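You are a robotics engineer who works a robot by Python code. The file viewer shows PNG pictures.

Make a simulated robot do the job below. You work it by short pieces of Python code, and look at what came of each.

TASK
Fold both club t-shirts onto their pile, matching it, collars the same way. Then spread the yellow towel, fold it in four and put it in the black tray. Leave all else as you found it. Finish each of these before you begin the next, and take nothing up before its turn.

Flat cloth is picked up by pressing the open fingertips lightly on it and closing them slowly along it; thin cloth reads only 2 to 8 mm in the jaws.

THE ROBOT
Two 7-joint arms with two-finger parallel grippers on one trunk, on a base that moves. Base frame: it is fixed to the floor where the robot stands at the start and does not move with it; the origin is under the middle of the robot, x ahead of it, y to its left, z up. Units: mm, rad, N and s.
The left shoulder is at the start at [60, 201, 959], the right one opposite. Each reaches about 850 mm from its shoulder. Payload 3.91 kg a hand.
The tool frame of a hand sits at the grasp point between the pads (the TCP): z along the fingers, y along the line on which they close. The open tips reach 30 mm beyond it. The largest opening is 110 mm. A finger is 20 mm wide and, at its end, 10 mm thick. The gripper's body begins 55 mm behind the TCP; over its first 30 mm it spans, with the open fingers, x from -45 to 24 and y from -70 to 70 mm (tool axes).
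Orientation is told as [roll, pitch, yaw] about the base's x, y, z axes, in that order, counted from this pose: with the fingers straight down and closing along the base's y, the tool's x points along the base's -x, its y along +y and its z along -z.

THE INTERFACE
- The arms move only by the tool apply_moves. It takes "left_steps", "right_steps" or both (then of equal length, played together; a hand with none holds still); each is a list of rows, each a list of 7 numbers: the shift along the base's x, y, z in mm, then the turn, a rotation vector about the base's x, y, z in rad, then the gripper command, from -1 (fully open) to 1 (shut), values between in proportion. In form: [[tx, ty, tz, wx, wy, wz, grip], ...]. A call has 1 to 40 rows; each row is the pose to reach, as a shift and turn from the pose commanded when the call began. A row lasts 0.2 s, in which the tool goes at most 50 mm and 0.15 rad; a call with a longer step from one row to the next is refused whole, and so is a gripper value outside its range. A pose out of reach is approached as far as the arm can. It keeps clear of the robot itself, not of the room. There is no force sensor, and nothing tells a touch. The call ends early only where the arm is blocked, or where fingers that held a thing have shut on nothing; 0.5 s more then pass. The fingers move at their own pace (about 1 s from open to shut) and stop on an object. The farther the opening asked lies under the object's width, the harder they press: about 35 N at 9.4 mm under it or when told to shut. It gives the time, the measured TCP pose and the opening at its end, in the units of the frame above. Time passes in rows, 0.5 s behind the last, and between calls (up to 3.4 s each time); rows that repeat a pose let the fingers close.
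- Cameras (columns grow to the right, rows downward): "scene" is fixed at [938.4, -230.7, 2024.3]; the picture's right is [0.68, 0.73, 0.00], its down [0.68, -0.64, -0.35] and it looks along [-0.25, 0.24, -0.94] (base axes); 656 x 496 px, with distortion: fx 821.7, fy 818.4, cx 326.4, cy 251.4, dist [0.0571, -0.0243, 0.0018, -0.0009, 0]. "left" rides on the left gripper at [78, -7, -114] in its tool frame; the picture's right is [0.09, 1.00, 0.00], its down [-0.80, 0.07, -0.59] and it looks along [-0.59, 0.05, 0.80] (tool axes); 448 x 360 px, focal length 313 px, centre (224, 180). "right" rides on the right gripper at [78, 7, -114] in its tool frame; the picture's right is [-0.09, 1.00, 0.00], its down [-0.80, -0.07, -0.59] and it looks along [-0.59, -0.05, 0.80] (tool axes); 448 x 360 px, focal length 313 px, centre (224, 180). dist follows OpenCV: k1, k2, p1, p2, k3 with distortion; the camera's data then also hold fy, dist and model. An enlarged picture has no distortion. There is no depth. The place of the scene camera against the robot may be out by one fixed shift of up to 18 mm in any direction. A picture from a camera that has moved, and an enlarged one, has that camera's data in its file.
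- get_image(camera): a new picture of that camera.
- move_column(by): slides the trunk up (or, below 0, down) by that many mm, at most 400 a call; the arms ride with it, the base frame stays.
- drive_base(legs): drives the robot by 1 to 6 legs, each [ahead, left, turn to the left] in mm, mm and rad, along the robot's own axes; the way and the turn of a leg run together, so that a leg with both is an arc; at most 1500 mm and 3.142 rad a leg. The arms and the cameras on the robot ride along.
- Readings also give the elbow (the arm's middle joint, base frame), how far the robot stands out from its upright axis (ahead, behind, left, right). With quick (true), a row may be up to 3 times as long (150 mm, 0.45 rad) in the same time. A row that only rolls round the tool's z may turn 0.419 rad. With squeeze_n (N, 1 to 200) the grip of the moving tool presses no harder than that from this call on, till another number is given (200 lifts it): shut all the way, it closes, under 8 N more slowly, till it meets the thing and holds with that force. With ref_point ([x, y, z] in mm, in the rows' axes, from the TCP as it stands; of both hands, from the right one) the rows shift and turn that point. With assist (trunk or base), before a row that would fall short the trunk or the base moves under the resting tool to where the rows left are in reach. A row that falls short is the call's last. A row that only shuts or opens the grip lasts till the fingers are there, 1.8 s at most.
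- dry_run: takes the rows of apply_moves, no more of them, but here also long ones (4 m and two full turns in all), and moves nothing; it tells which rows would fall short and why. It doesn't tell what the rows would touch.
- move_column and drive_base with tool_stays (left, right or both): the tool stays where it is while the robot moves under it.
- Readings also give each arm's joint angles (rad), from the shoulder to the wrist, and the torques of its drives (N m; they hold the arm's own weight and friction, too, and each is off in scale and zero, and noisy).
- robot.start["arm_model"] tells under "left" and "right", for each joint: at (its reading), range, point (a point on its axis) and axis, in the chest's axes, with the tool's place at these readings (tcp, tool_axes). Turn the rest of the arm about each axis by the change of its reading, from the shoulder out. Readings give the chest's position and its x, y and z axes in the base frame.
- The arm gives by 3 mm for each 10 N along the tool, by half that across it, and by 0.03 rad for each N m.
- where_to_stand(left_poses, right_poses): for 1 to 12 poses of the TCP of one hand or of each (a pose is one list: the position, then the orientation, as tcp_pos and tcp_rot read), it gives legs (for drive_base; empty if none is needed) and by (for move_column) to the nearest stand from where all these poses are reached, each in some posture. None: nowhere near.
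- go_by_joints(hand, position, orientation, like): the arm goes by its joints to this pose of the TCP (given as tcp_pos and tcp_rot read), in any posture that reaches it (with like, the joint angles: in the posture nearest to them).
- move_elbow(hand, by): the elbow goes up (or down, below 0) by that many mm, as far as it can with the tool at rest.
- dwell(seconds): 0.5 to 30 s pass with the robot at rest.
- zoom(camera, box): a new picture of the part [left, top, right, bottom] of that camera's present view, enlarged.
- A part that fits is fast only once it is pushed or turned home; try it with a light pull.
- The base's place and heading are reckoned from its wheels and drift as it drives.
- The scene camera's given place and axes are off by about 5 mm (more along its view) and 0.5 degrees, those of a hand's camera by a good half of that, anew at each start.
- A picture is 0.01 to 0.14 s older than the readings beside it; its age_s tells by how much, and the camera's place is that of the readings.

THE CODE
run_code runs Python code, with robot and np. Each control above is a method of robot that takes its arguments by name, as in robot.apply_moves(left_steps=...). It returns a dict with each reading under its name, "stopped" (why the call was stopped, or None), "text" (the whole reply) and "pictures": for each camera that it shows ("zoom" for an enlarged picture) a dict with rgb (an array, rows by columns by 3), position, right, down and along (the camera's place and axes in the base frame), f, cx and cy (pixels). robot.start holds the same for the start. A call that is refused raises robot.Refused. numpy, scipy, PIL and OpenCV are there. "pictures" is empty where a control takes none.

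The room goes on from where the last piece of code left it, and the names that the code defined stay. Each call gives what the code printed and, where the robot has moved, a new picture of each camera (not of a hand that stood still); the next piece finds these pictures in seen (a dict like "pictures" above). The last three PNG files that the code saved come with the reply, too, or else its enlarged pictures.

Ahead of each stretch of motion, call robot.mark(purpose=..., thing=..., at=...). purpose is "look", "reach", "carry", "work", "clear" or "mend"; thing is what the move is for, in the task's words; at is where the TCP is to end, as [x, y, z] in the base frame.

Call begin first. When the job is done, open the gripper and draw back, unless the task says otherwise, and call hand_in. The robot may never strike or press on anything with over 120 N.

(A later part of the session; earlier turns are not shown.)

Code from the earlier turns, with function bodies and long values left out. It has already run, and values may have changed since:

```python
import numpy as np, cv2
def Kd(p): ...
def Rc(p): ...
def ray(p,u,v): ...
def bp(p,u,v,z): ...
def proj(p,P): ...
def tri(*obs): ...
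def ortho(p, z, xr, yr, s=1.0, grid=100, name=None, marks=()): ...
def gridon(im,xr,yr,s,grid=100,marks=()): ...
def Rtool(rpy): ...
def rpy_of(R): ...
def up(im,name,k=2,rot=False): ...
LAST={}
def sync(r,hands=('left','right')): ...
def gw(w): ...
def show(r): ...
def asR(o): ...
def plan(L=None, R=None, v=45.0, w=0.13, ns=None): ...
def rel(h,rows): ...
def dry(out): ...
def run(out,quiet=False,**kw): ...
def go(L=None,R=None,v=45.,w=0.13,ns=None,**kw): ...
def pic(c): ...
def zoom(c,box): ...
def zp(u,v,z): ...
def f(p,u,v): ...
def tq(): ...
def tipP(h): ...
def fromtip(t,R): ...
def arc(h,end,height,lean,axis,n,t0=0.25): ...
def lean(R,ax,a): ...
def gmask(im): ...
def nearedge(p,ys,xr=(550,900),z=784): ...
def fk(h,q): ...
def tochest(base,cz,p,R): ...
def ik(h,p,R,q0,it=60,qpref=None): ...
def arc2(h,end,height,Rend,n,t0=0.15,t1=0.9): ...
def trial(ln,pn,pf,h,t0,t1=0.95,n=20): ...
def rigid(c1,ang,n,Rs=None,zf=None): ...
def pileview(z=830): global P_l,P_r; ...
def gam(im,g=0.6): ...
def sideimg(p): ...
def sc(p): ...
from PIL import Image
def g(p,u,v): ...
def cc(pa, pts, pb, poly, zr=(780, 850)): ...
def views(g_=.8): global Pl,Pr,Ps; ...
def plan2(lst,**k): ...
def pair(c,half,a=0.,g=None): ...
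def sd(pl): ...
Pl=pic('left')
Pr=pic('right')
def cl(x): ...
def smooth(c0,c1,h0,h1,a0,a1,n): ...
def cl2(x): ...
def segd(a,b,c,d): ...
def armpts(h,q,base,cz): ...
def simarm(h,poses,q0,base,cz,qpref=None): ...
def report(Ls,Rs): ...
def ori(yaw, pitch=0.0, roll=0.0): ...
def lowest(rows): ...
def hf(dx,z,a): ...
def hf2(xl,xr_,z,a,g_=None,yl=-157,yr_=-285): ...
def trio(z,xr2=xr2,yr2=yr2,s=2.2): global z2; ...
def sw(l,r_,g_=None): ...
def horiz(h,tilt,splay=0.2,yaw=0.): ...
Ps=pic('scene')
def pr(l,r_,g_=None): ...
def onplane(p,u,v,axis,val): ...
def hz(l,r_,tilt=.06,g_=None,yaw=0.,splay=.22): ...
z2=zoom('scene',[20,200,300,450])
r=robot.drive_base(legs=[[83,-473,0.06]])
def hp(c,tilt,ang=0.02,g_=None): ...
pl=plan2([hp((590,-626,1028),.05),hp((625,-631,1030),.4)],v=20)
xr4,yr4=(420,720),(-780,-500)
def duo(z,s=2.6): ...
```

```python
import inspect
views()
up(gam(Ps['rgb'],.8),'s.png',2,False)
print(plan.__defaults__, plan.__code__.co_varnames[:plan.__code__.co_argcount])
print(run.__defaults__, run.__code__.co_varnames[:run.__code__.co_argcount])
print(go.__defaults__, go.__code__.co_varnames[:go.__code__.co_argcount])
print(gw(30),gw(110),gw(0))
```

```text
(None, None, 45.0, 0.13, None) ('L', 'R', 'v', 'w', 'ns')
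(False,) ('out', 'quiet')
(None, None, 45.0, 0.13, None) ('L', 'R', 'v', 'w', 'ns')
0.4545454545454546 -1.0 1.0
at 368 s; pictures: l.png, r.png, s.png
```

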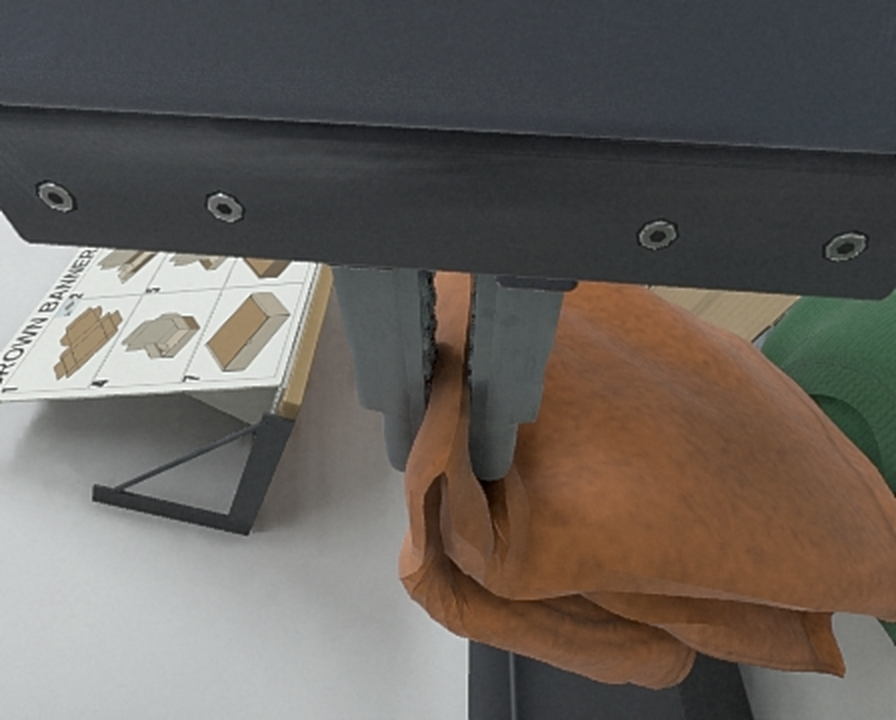

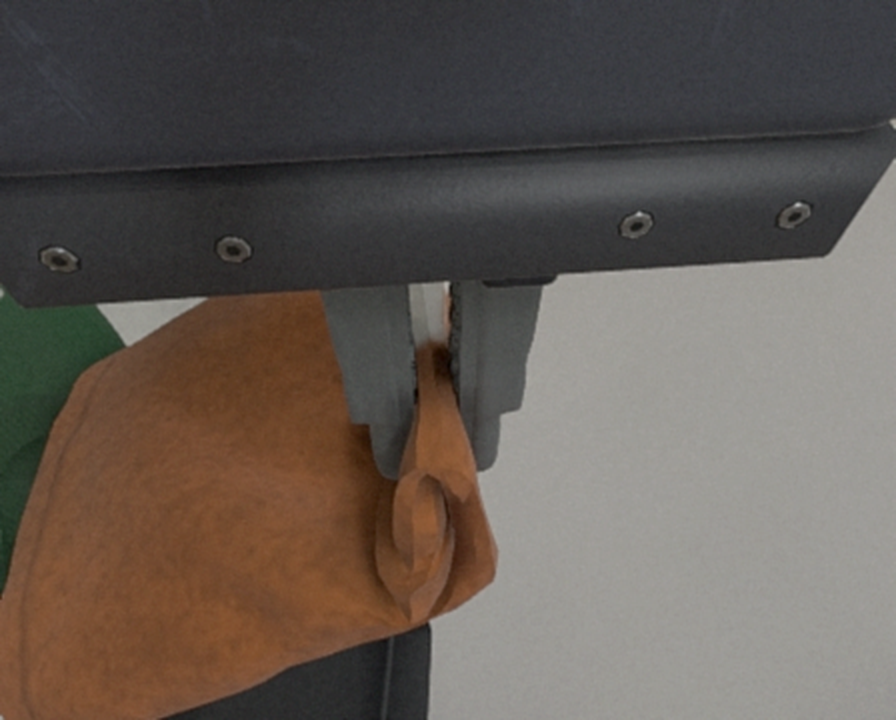

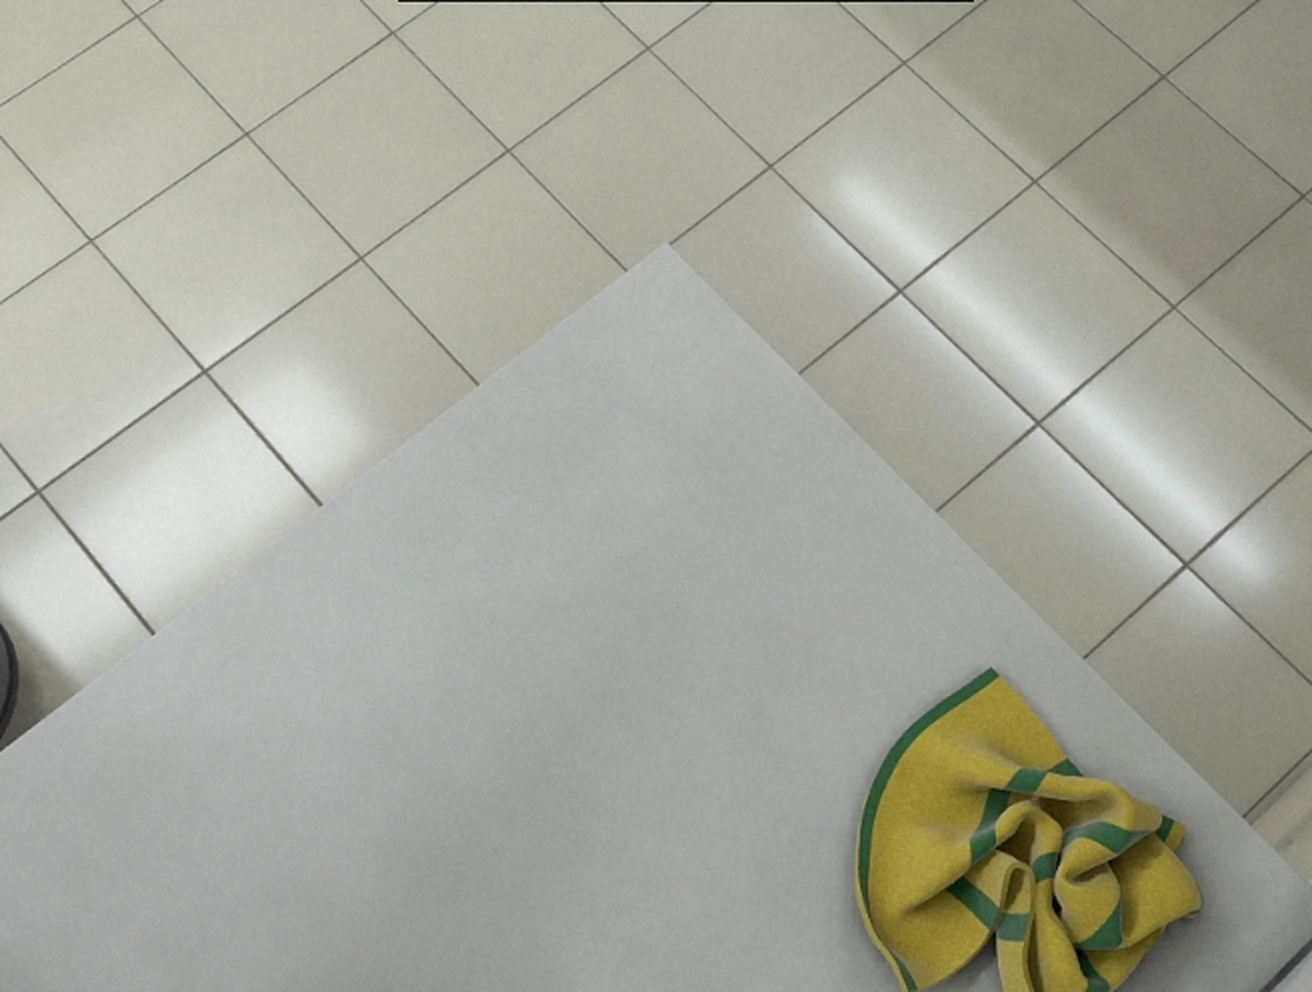

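```python
duo(848)
print(xr4,yr4)
pl=plan2([hp((640,-629,1022),.4),hp((640,-629,1008),.4),hp((612,-629,980),.38),hp((575,-629,950),.36)],v=20)
sd(pl)
```

```text
(420, 720) (-780, -500)
8 rows OK
at 368 s; pictures: scene, o.png
```

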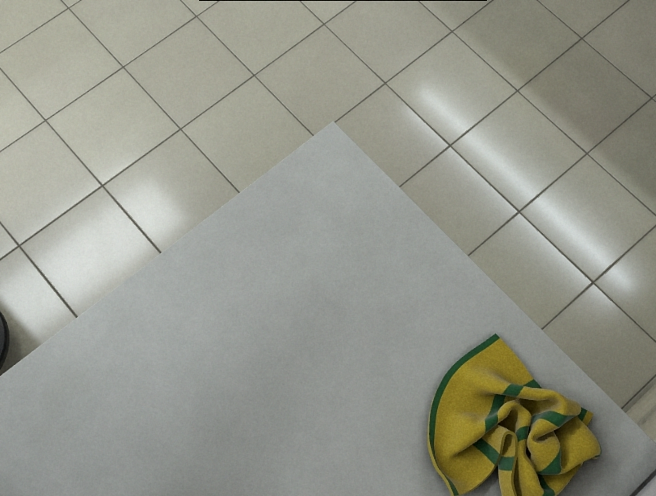

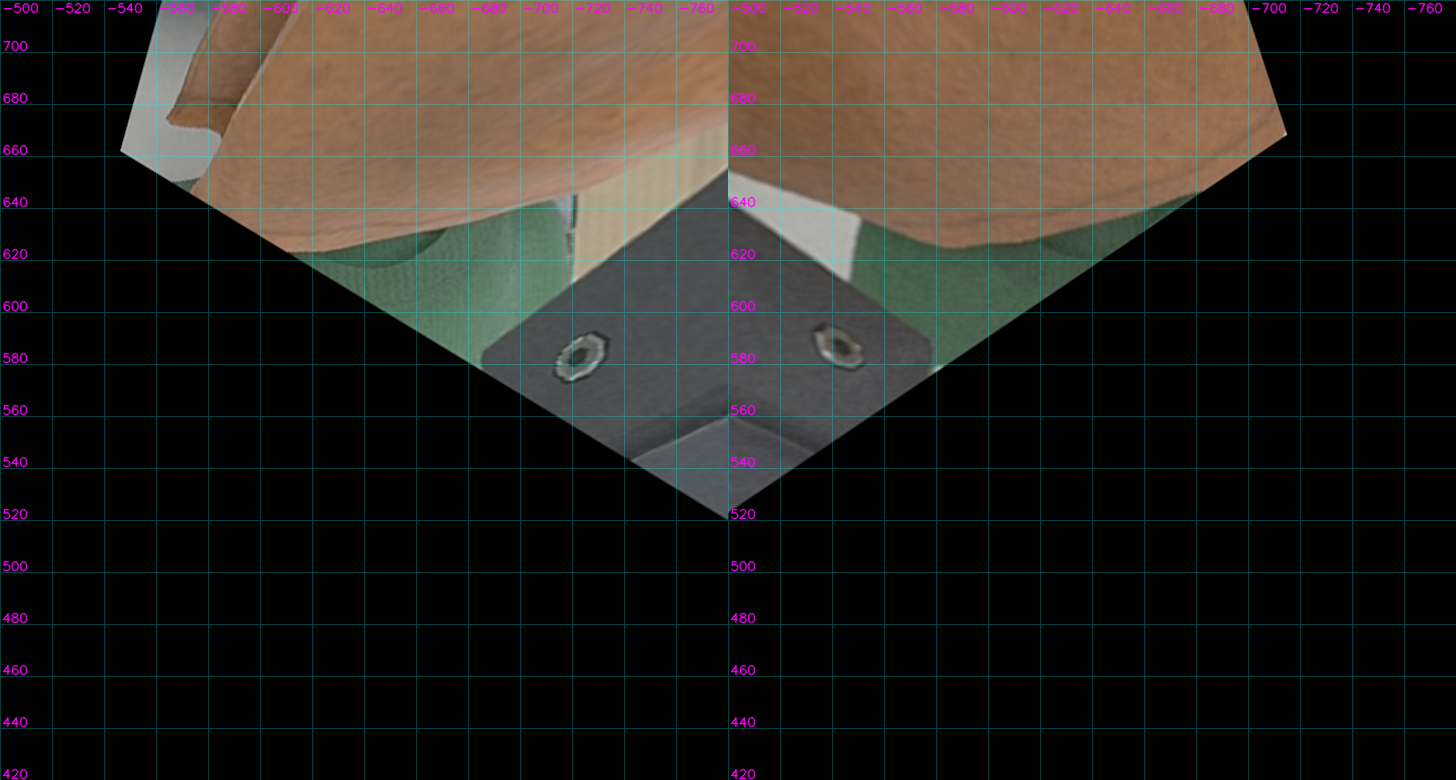

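```python
robot.mark(purpose="carry",thing="orange club t-shirt onto the pile",at=[466,-570,878])
pl=plan2([hp((645,-629,1030),.4),hp((657,-629,1026),.4),hp((657,-629,1016),.4),hp((648,-629,1005),.4),hp((624,-629,989),.39),hp((598,-629,972),.38),hp((578,-629,957),.37)],v=14)
if sd(pl): run(pl)
views(); duo(850)
```

```text
14 rows OK
t 371.1 stopped: None
left [549.4, -568.4, 968.3] [1.197, -0.002, -1.768] w 7.8 q [-0.01, 1.044, 0.159, 1.588, 0.112, -0.637, -2.155] elb [205.0, -395.0, 1280.0]
right [551.5, -690.9, 967.5] [-1.201, -0.002, 1.813] w 8.1 q [-0.026, 1.079, 0.216, 1.573, 0.211, -0.682, -2.26] elb [227.0, -900.0, 1272.0]
base [-138.8, -661.7, 0.032] chest [-135.5, -662.4, 1119.1]
at 371 s; pictures: scene, right, left, l.png, r.png, o.png
```

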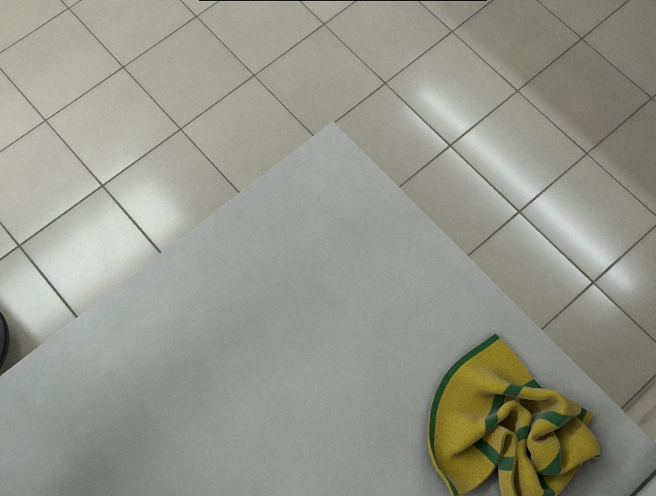

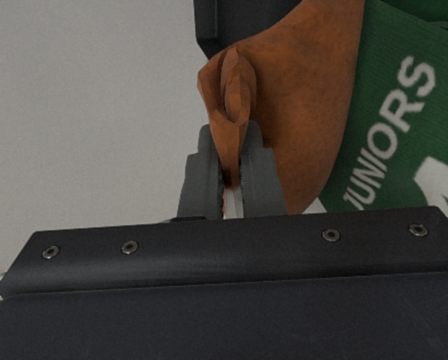

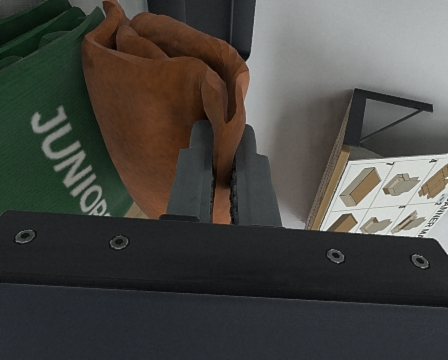

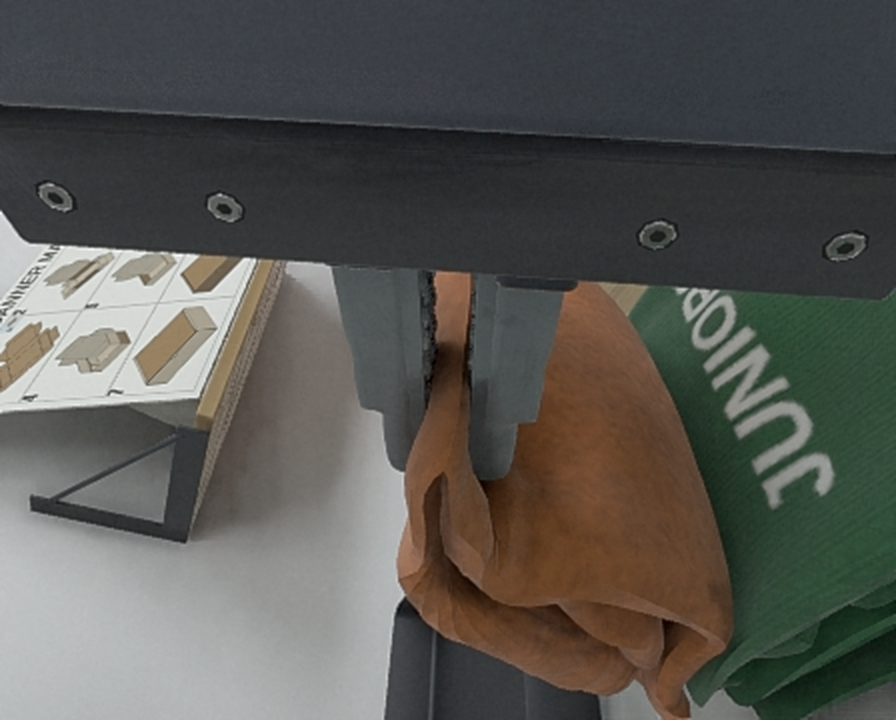

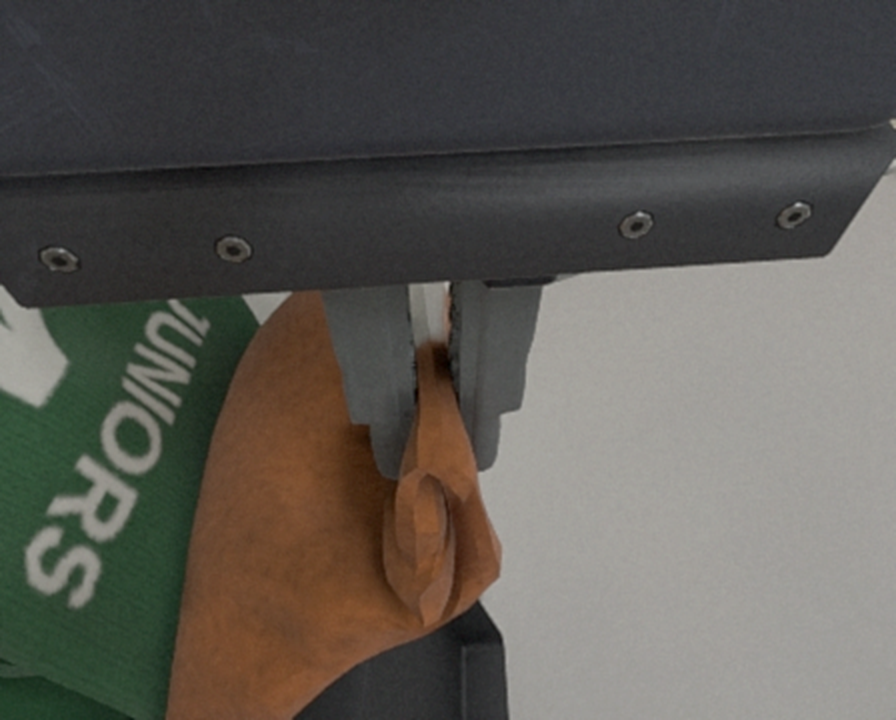

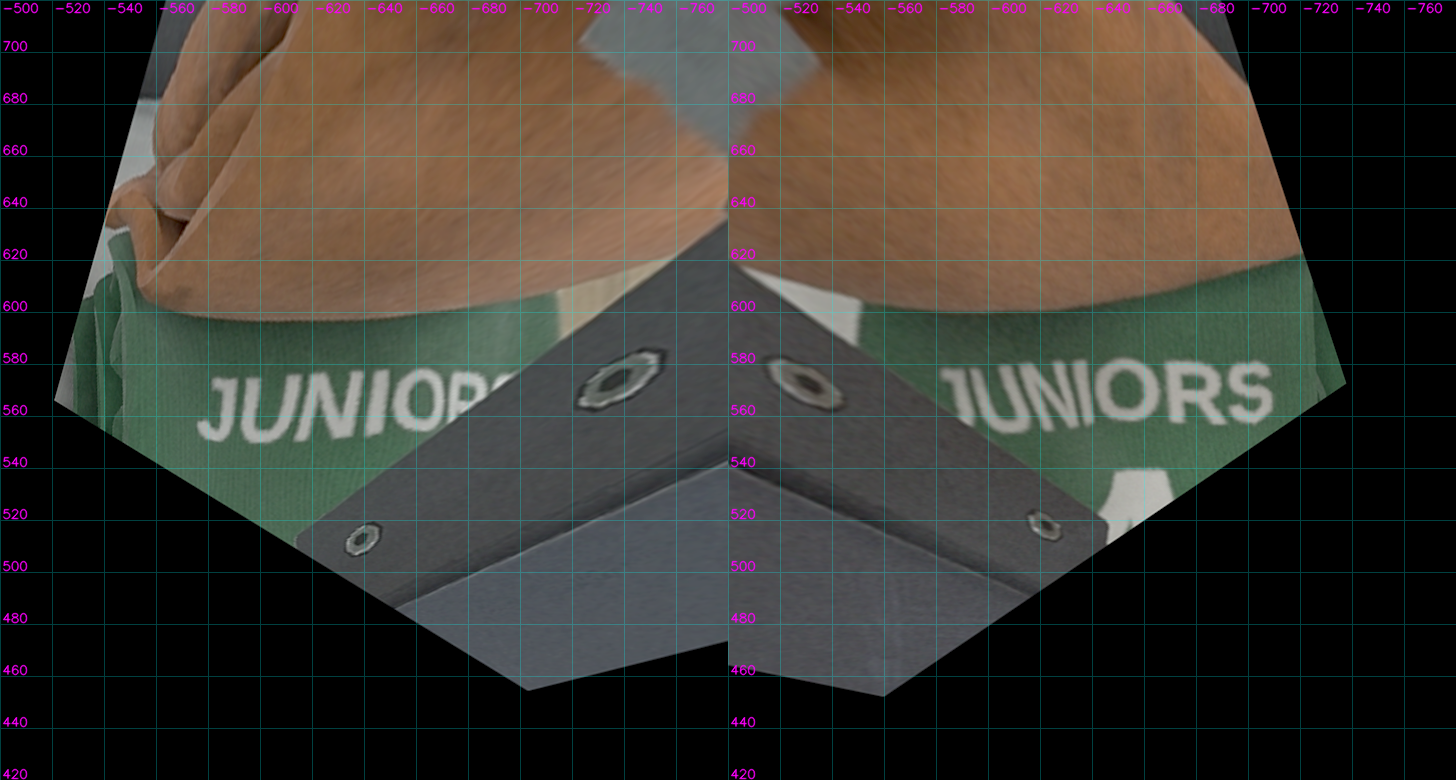

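```python
pl=plan2([hp((548,-629.5,930),.35),hp((520,-630,903),.33),hp((502,-630,882),.31)],v=14)
if sd(pl): run(pl)
views(); duo(850)
```

```text
9 rows OK
t 376.8 stopped: None
left [473.0, -569.3, 891.7] [1.258, -0.005, -1.768] w 7.8 q [0.091, 1.199, 0.18, 1.796, -0.072, -1.035, -2.098] elb [227.0, -381.0, 1225.0]
right [474.7, -691.8, 891.1] [-1.262, 0.004, 1.813] w 8.1 q [0.056, 1.243, 0.23, 1.777, 0.012, -1.075, -2.176] elb [248.0, -907.1, 1216.0]
base [-138.8, -661.7, 0.032] chest [-135.7, -662.3, 1119.0]
at 377 s; pictures: scene, right, left, l.png, r.png, o.png
```

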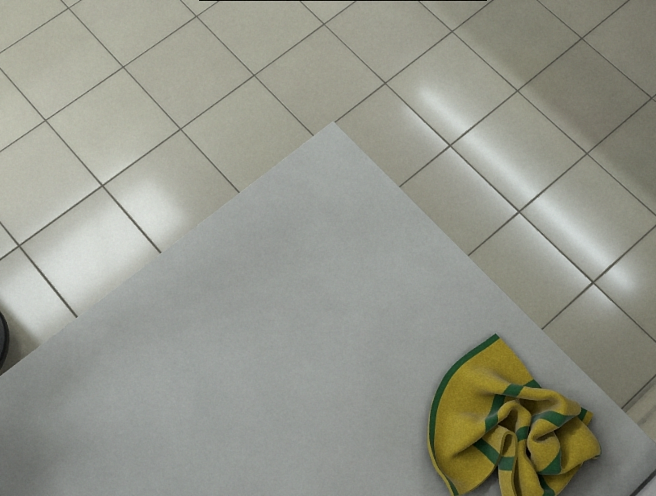

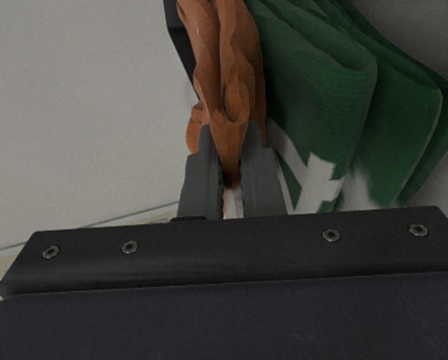

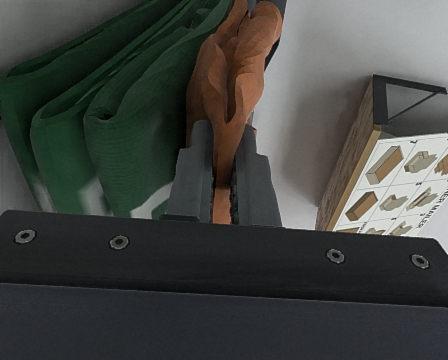

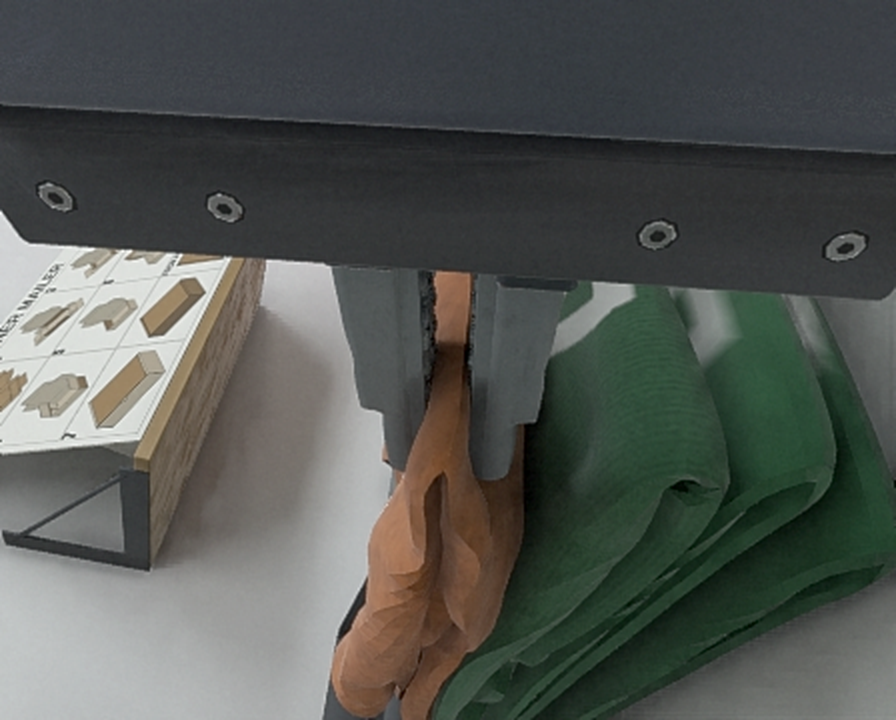

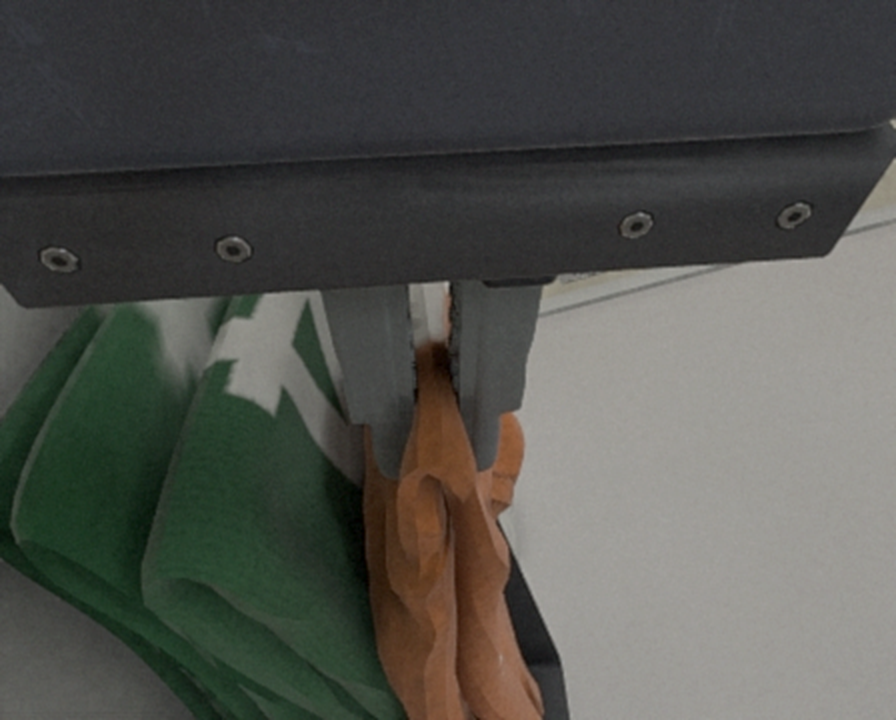

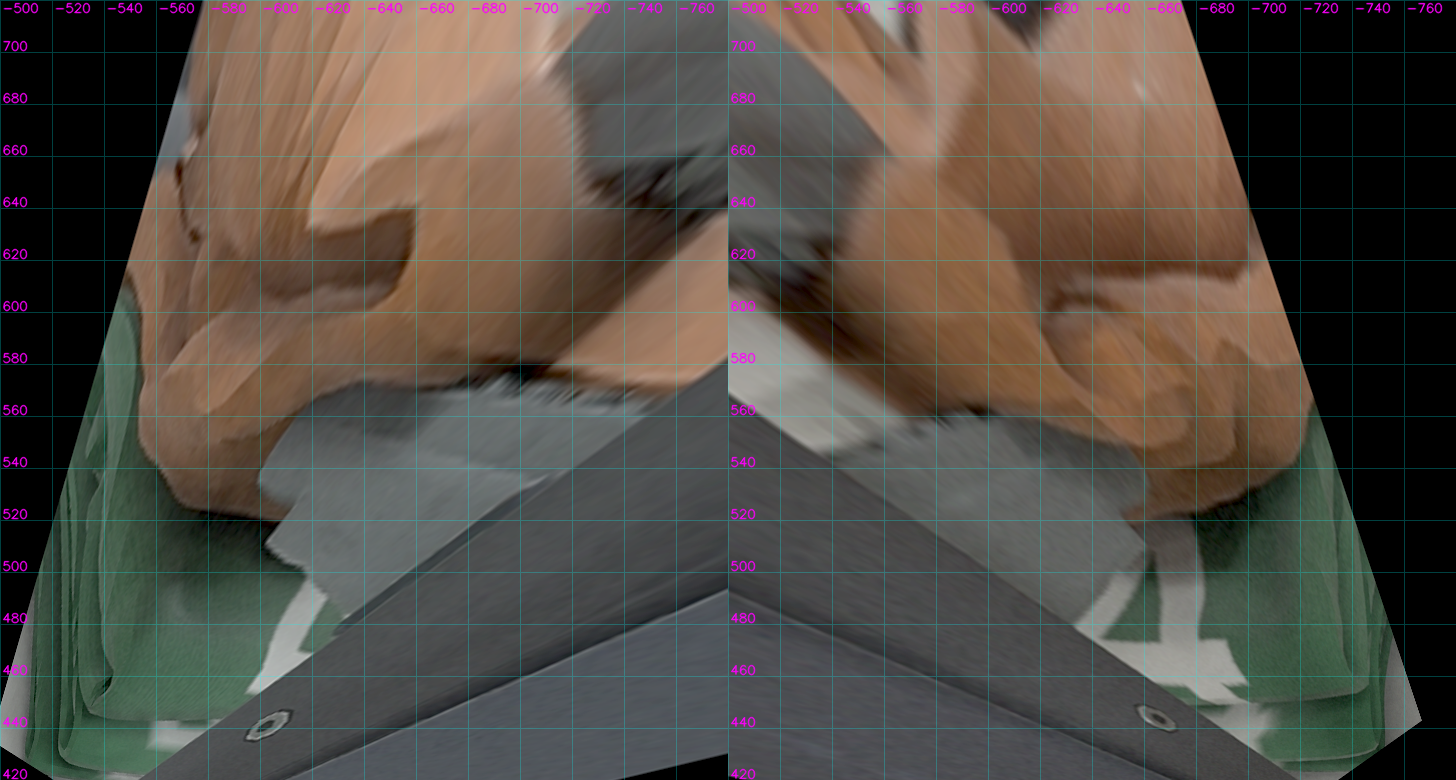

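```python
pl=plan2([hp((498,-630,874),.3),hp((497,-630,868),.3)],v=8)
if sd(pl): run(pl,True)
robot.mark(purpose="clear",thing="orange club t-shirt on the pile",at=[400,-570,890])
pl=plan2([hp((497,-630,873),.3,g_=gw(21)),hp((497,-630,873),.3,g_=gw(21)),hp((485,-630,873),.3,g_=gw(21)),hp((470,-630,873),.3,g_=gw(21)),hp((452,-630,873),.3,g_=gw(21)),hp((430,-630,877),.3,g_=gw(21))],v=12)
if sd(pl): run(pl)
views(); duo(865)
```

```text
3 rows OK
9 rows OK
t 380.4 stopped: None
left [400.4, -569.5, 886.3] [1.271, -0.002, -1.768] w 20.8 q [0.105, 1.211, 0.168, 2.025, -0.093, -1.285, -2.11] elb [228.0, -378.0, 1219.0]
right [403.0, -692.0, 886.7] [-1.272, 0.005, 1.813] w 21.1 q [0.047, 1.26, 0.222, 1.997, 0.005, -1.323, -2.166] elb [250.0, -902.0, 1211.0]
base [-138.8, -661.7, 0.032] chest [-136.1, -662.3, 1118.6]
at 380 s; pictures: scene, right, left, l.png, r.png, o.png
```

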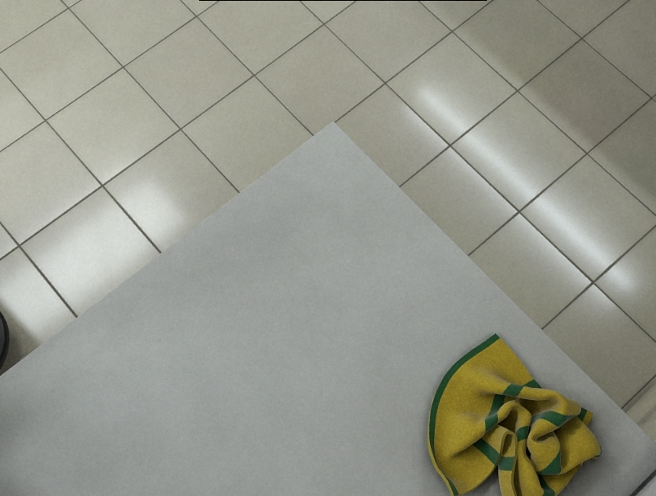

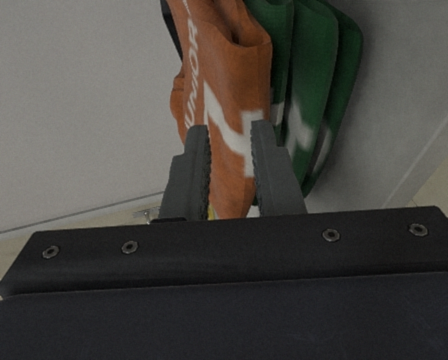

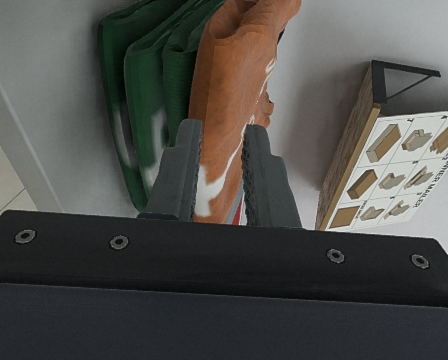

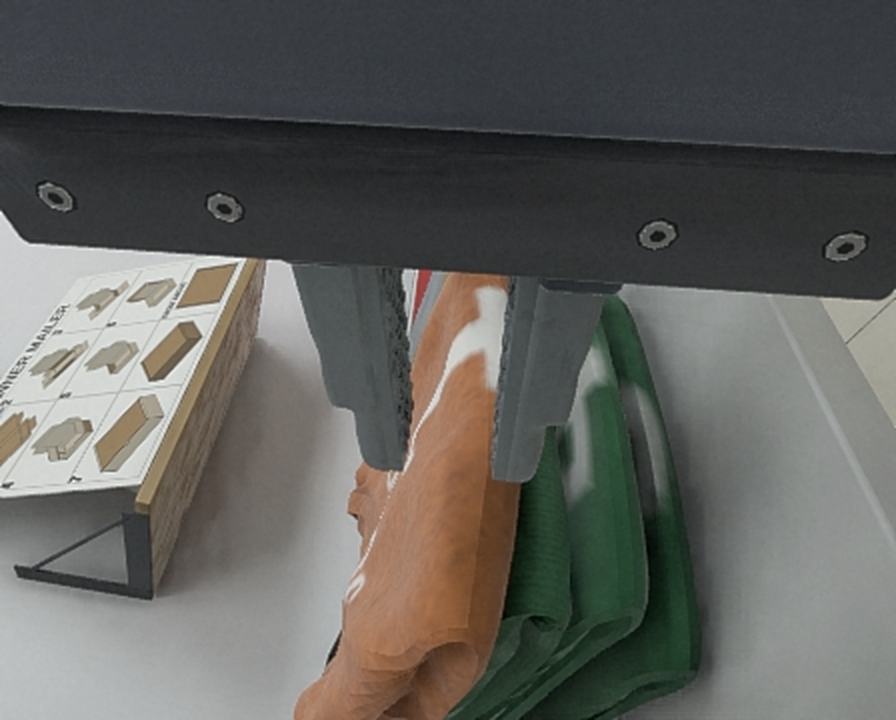

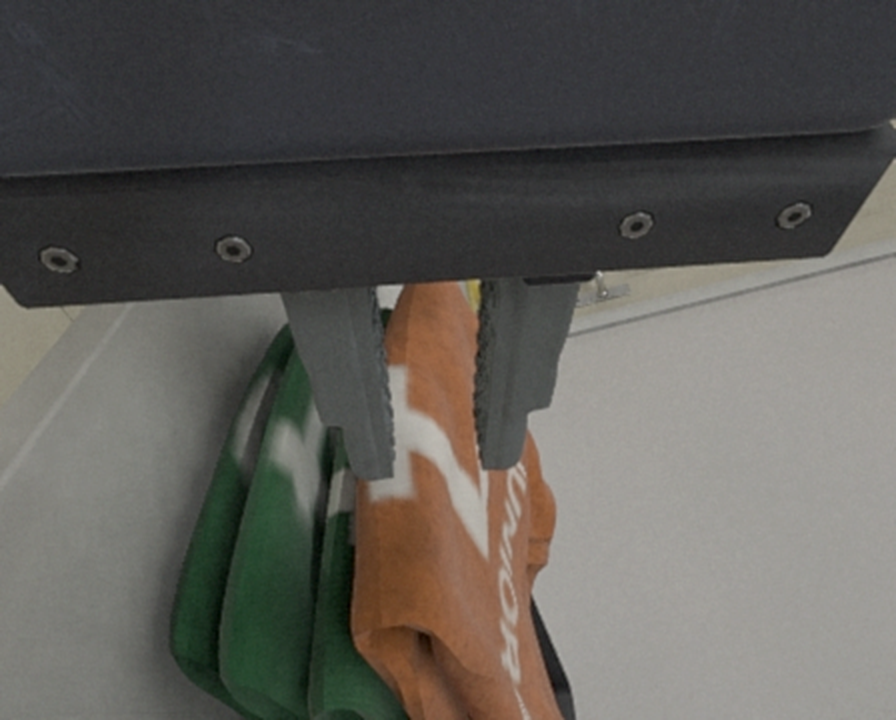

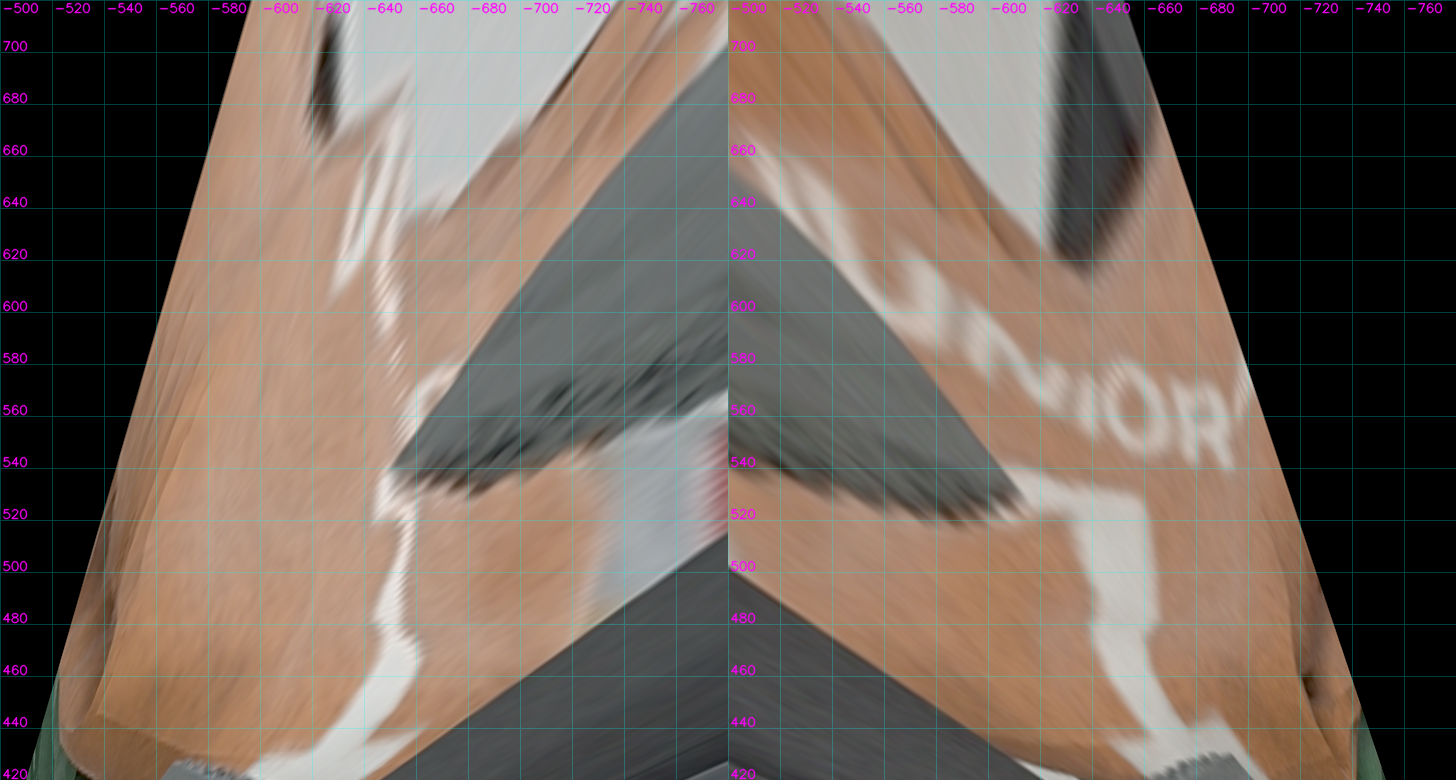

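```python
zt=zoom('scene',[415,325,625,496])
print(zt['rgb'].shape)
up(gam(zt['rgb'],.75),'t.png',2,False)
xr5,yr5=(840,1160),(-90,260)
Image.fromarray(gridon(gam(ortho(sc(zt),790,xr5,yr5,3),.75),xr5,yr5,3,20)).save('o.png')
```

```text
(502, 656, 3)
at 381 s; pictures: t.png, o.png
```

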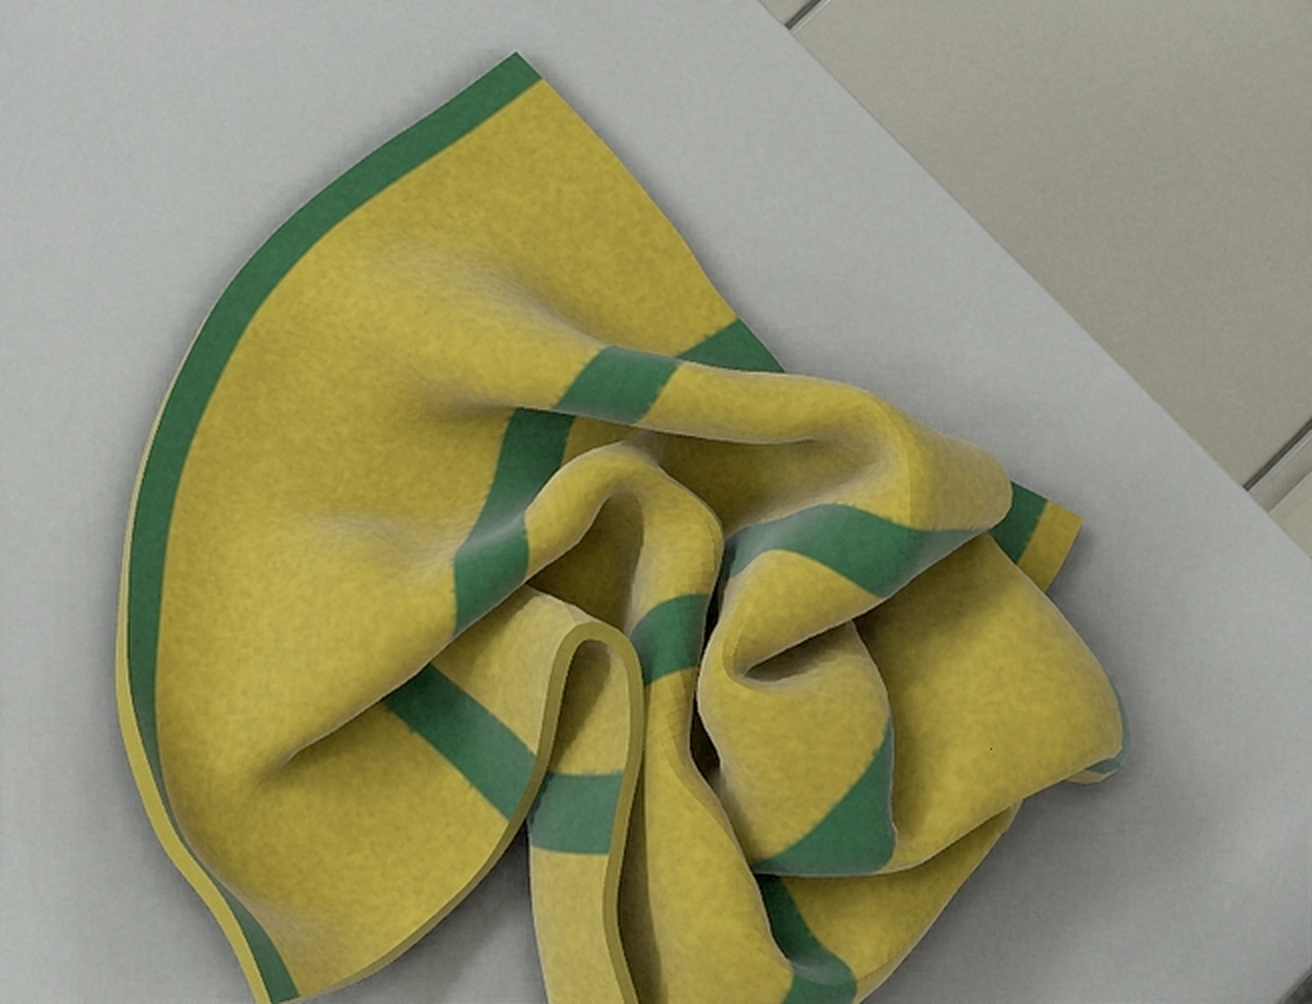

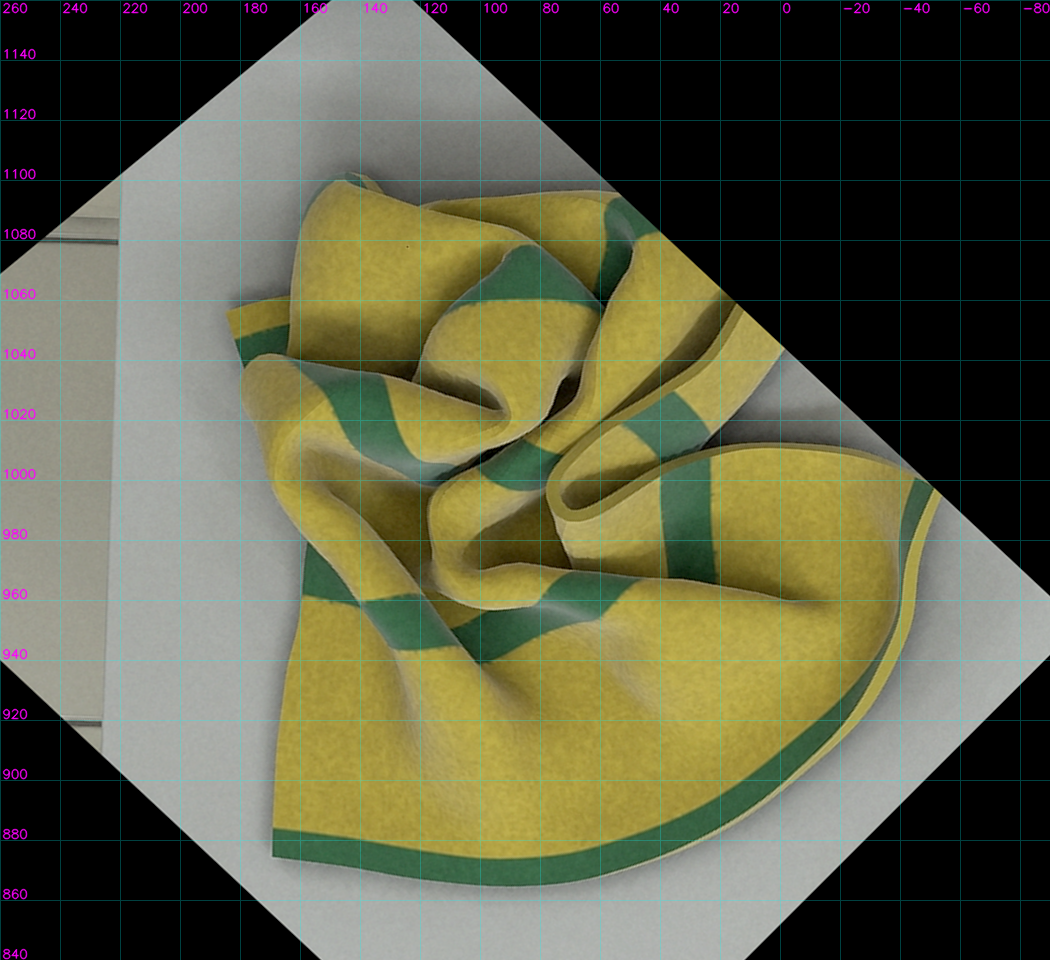

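```python
def hw(c,half,tilt,splay,g_=None):
    c=np.array(c,float);d=np.array([0,half,0.])
    return hz(c+d,c-d,tilt,g_,yaw=.045,splay=splay)
way=[hw((428,-630,905),62,.35,.22,gw(40)),hw((432,-630,980),100,.6,.15,gw(40)),hw((470,-630,1040),130,1.0,.05,gw(40)),hw((510,-630,1050),135,1.35,0,gw(40))]
pl=plan2(way,v=40); sd(pl)
ql=[0.105,1.211,0.168,2.025,-0.093,-1.285,-2.11];qr=[0.047,1.26,0.222,1.997,0.005,-1.323,-2.166]
B=(-138.8,-661.7,0.032)
report(simarm('left',[(r[0],r[1]) for r in pl['left']],ql,B,1119),simarm('right',[(r[0],r[1]) for r in pl['right']],qr,B,1119))
```

```text
11 rows OK
L [ 0.1   1.09  0.18  2.08 -0.05 -1.15 -2.12] 0 0.0 elb [ 211. -367. 1258.] | R [ 0.04  1.15  0.26  2.06  0.11 -1.24 -2.19] 0 0.0 elb [ 239. -910. 1246.] d 136
L [ 0.08  0.94  0.2   2.11  0.07 -0.99 -2.14] 0 0.0 elb [ 186. -362. 1299.] | R [ 0.03  1.01  0.29  2.09  0.25 -1.09 -2.24] 0 0.0 elb [ 216. -923. 1286.] d 160
L [ 0.04  0.8   0.19  2.11  0.22 -0.81 -2.19] 0 0.0 elb [ 156. -361. 1336.] | R [ 0.01  0.87  0.3   2.1   0.41 -0.93 -2.31] 0 0.0 elb [ 189. -931. 1324.] d 184
L [-0.02  0.68  0.15  2.09  0.39 -0.61 -2.28] 0 0.0 elb [ 124. -366. 1369.] | R [-0.02  0.74  0.29  2.09  0.61 -0.76 -2.43] 0 0.0 elb [ 158. -935. 1357.] d 207
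L [-0.15  0.61  0.01  2.    0.66 -0.39 -2.45] 0 0.0 elb [ 105. -386. 1390.] | R [-0.1   0.66  0.21  2.01  0.9  -0.57 -2.63] 0 0.0 elb [ 137. -927. 1378.] d 221
L [-0.48  0.61 -0.38  1.9   1.12 -0.12 -2.76] 0 0.0 elb [  88. -442. 1410.] | R [-0.28  0.61 -0.    1.9   1.34 -0.4  -2.97] 0 0.0 elb [ 116. -901. 1398.] d 235
L [-0.92  0.88 -1.09  1.78  1.2   0.39 -2.53] 0 0.0 elb [  76. -575. 1393.] | R [ 0.18  0.68  0.63  1.79  1.58 -0.74 -2.97] 0 0.45 elb [ 143. -981. 1352.] d 248
L [-0.94  0.98 -1.24  1.64  1.03  0.63 -2.29] 0 0.0 elb [  85. -602. 1375.] | R [ 0.4   0.88  1.06  1.65  1.58 -1.1  -2.97] 0 0.64 elb [  173. -1023.  1288.] d 255
L [-0.88  1.06 -1.29  1.46  0.94  0.85 -2.13] 0 0.0 elb [ 108. -609. 1353.] | R [ 0.41  1.04  1.23  1.48  1.57 -1.34 -2.97] 0 0.78 elb [  201. -1020.  1242.] d 252
L [-0.79  1.12 -1.31  1.26  0.87  1.05 -2.  ] 0 0.0 elb [ 134. -604. 1333.] | R [ 0.36  1.14  1.32  1.28  1.57 -1.51 -2.97] 0 0.9 elb [  221. -1001.  1216.] d 253
L [-0.68  1.17 -1.3   1.02  0.82  1.26 -1.89] 0 0.0 elb [ 162. -588. 1311.] | R [ 0.27  1.21  1.37  1.06  1.57 -1.65 -2.97] 0 1.02 elb [ 237. -972. 1203.] d 258
at 381 s; pictures: scene
```

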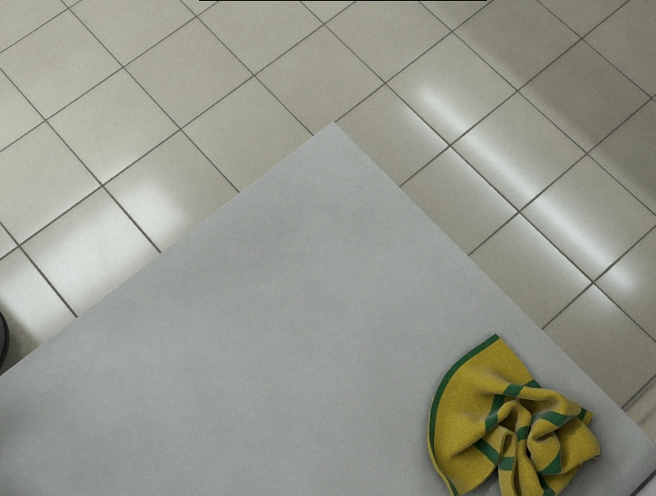

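```python
robot.mark(purpose="clear",thing="pile of club t-shirts",at=[410,-505,1030])
way=[hw((428,-630,905),65,.35,.22,gw(44)),hw((432,-630,965),105,.5,.22,gw(44)),hw((440,-630,1015),130,.6,.22,gw(44))]
pl=plan2(way,v=40)
if sd(pl): run(pl)
views(); duo(868)
```

```text
5 rows OK
t 383.3 stopped: None
left [415.6, -494.7, 1032.3] [0.972, 0.0, -1.791] w 43.9 q [0.023, 0.534, 0.094, 2.063, 0.199, -0.391, -2.187] elb [84.0, -351.0, 1391.0]
right [415.4, -765.6, 1031.6] [-0.972, 0.0, 1.796] w 44.2 q [0.021, 0.574, 0.232, 2.089, 0.525, -0.531, -2.433] elb [114.0, -957.0, 1384.0]
base [-138.8, -661.7, 0.032] chest [-136.5, -662.3, 1119.1]
at 383 s; pictures: scene, right, left, l.png, r.png, o.png
```

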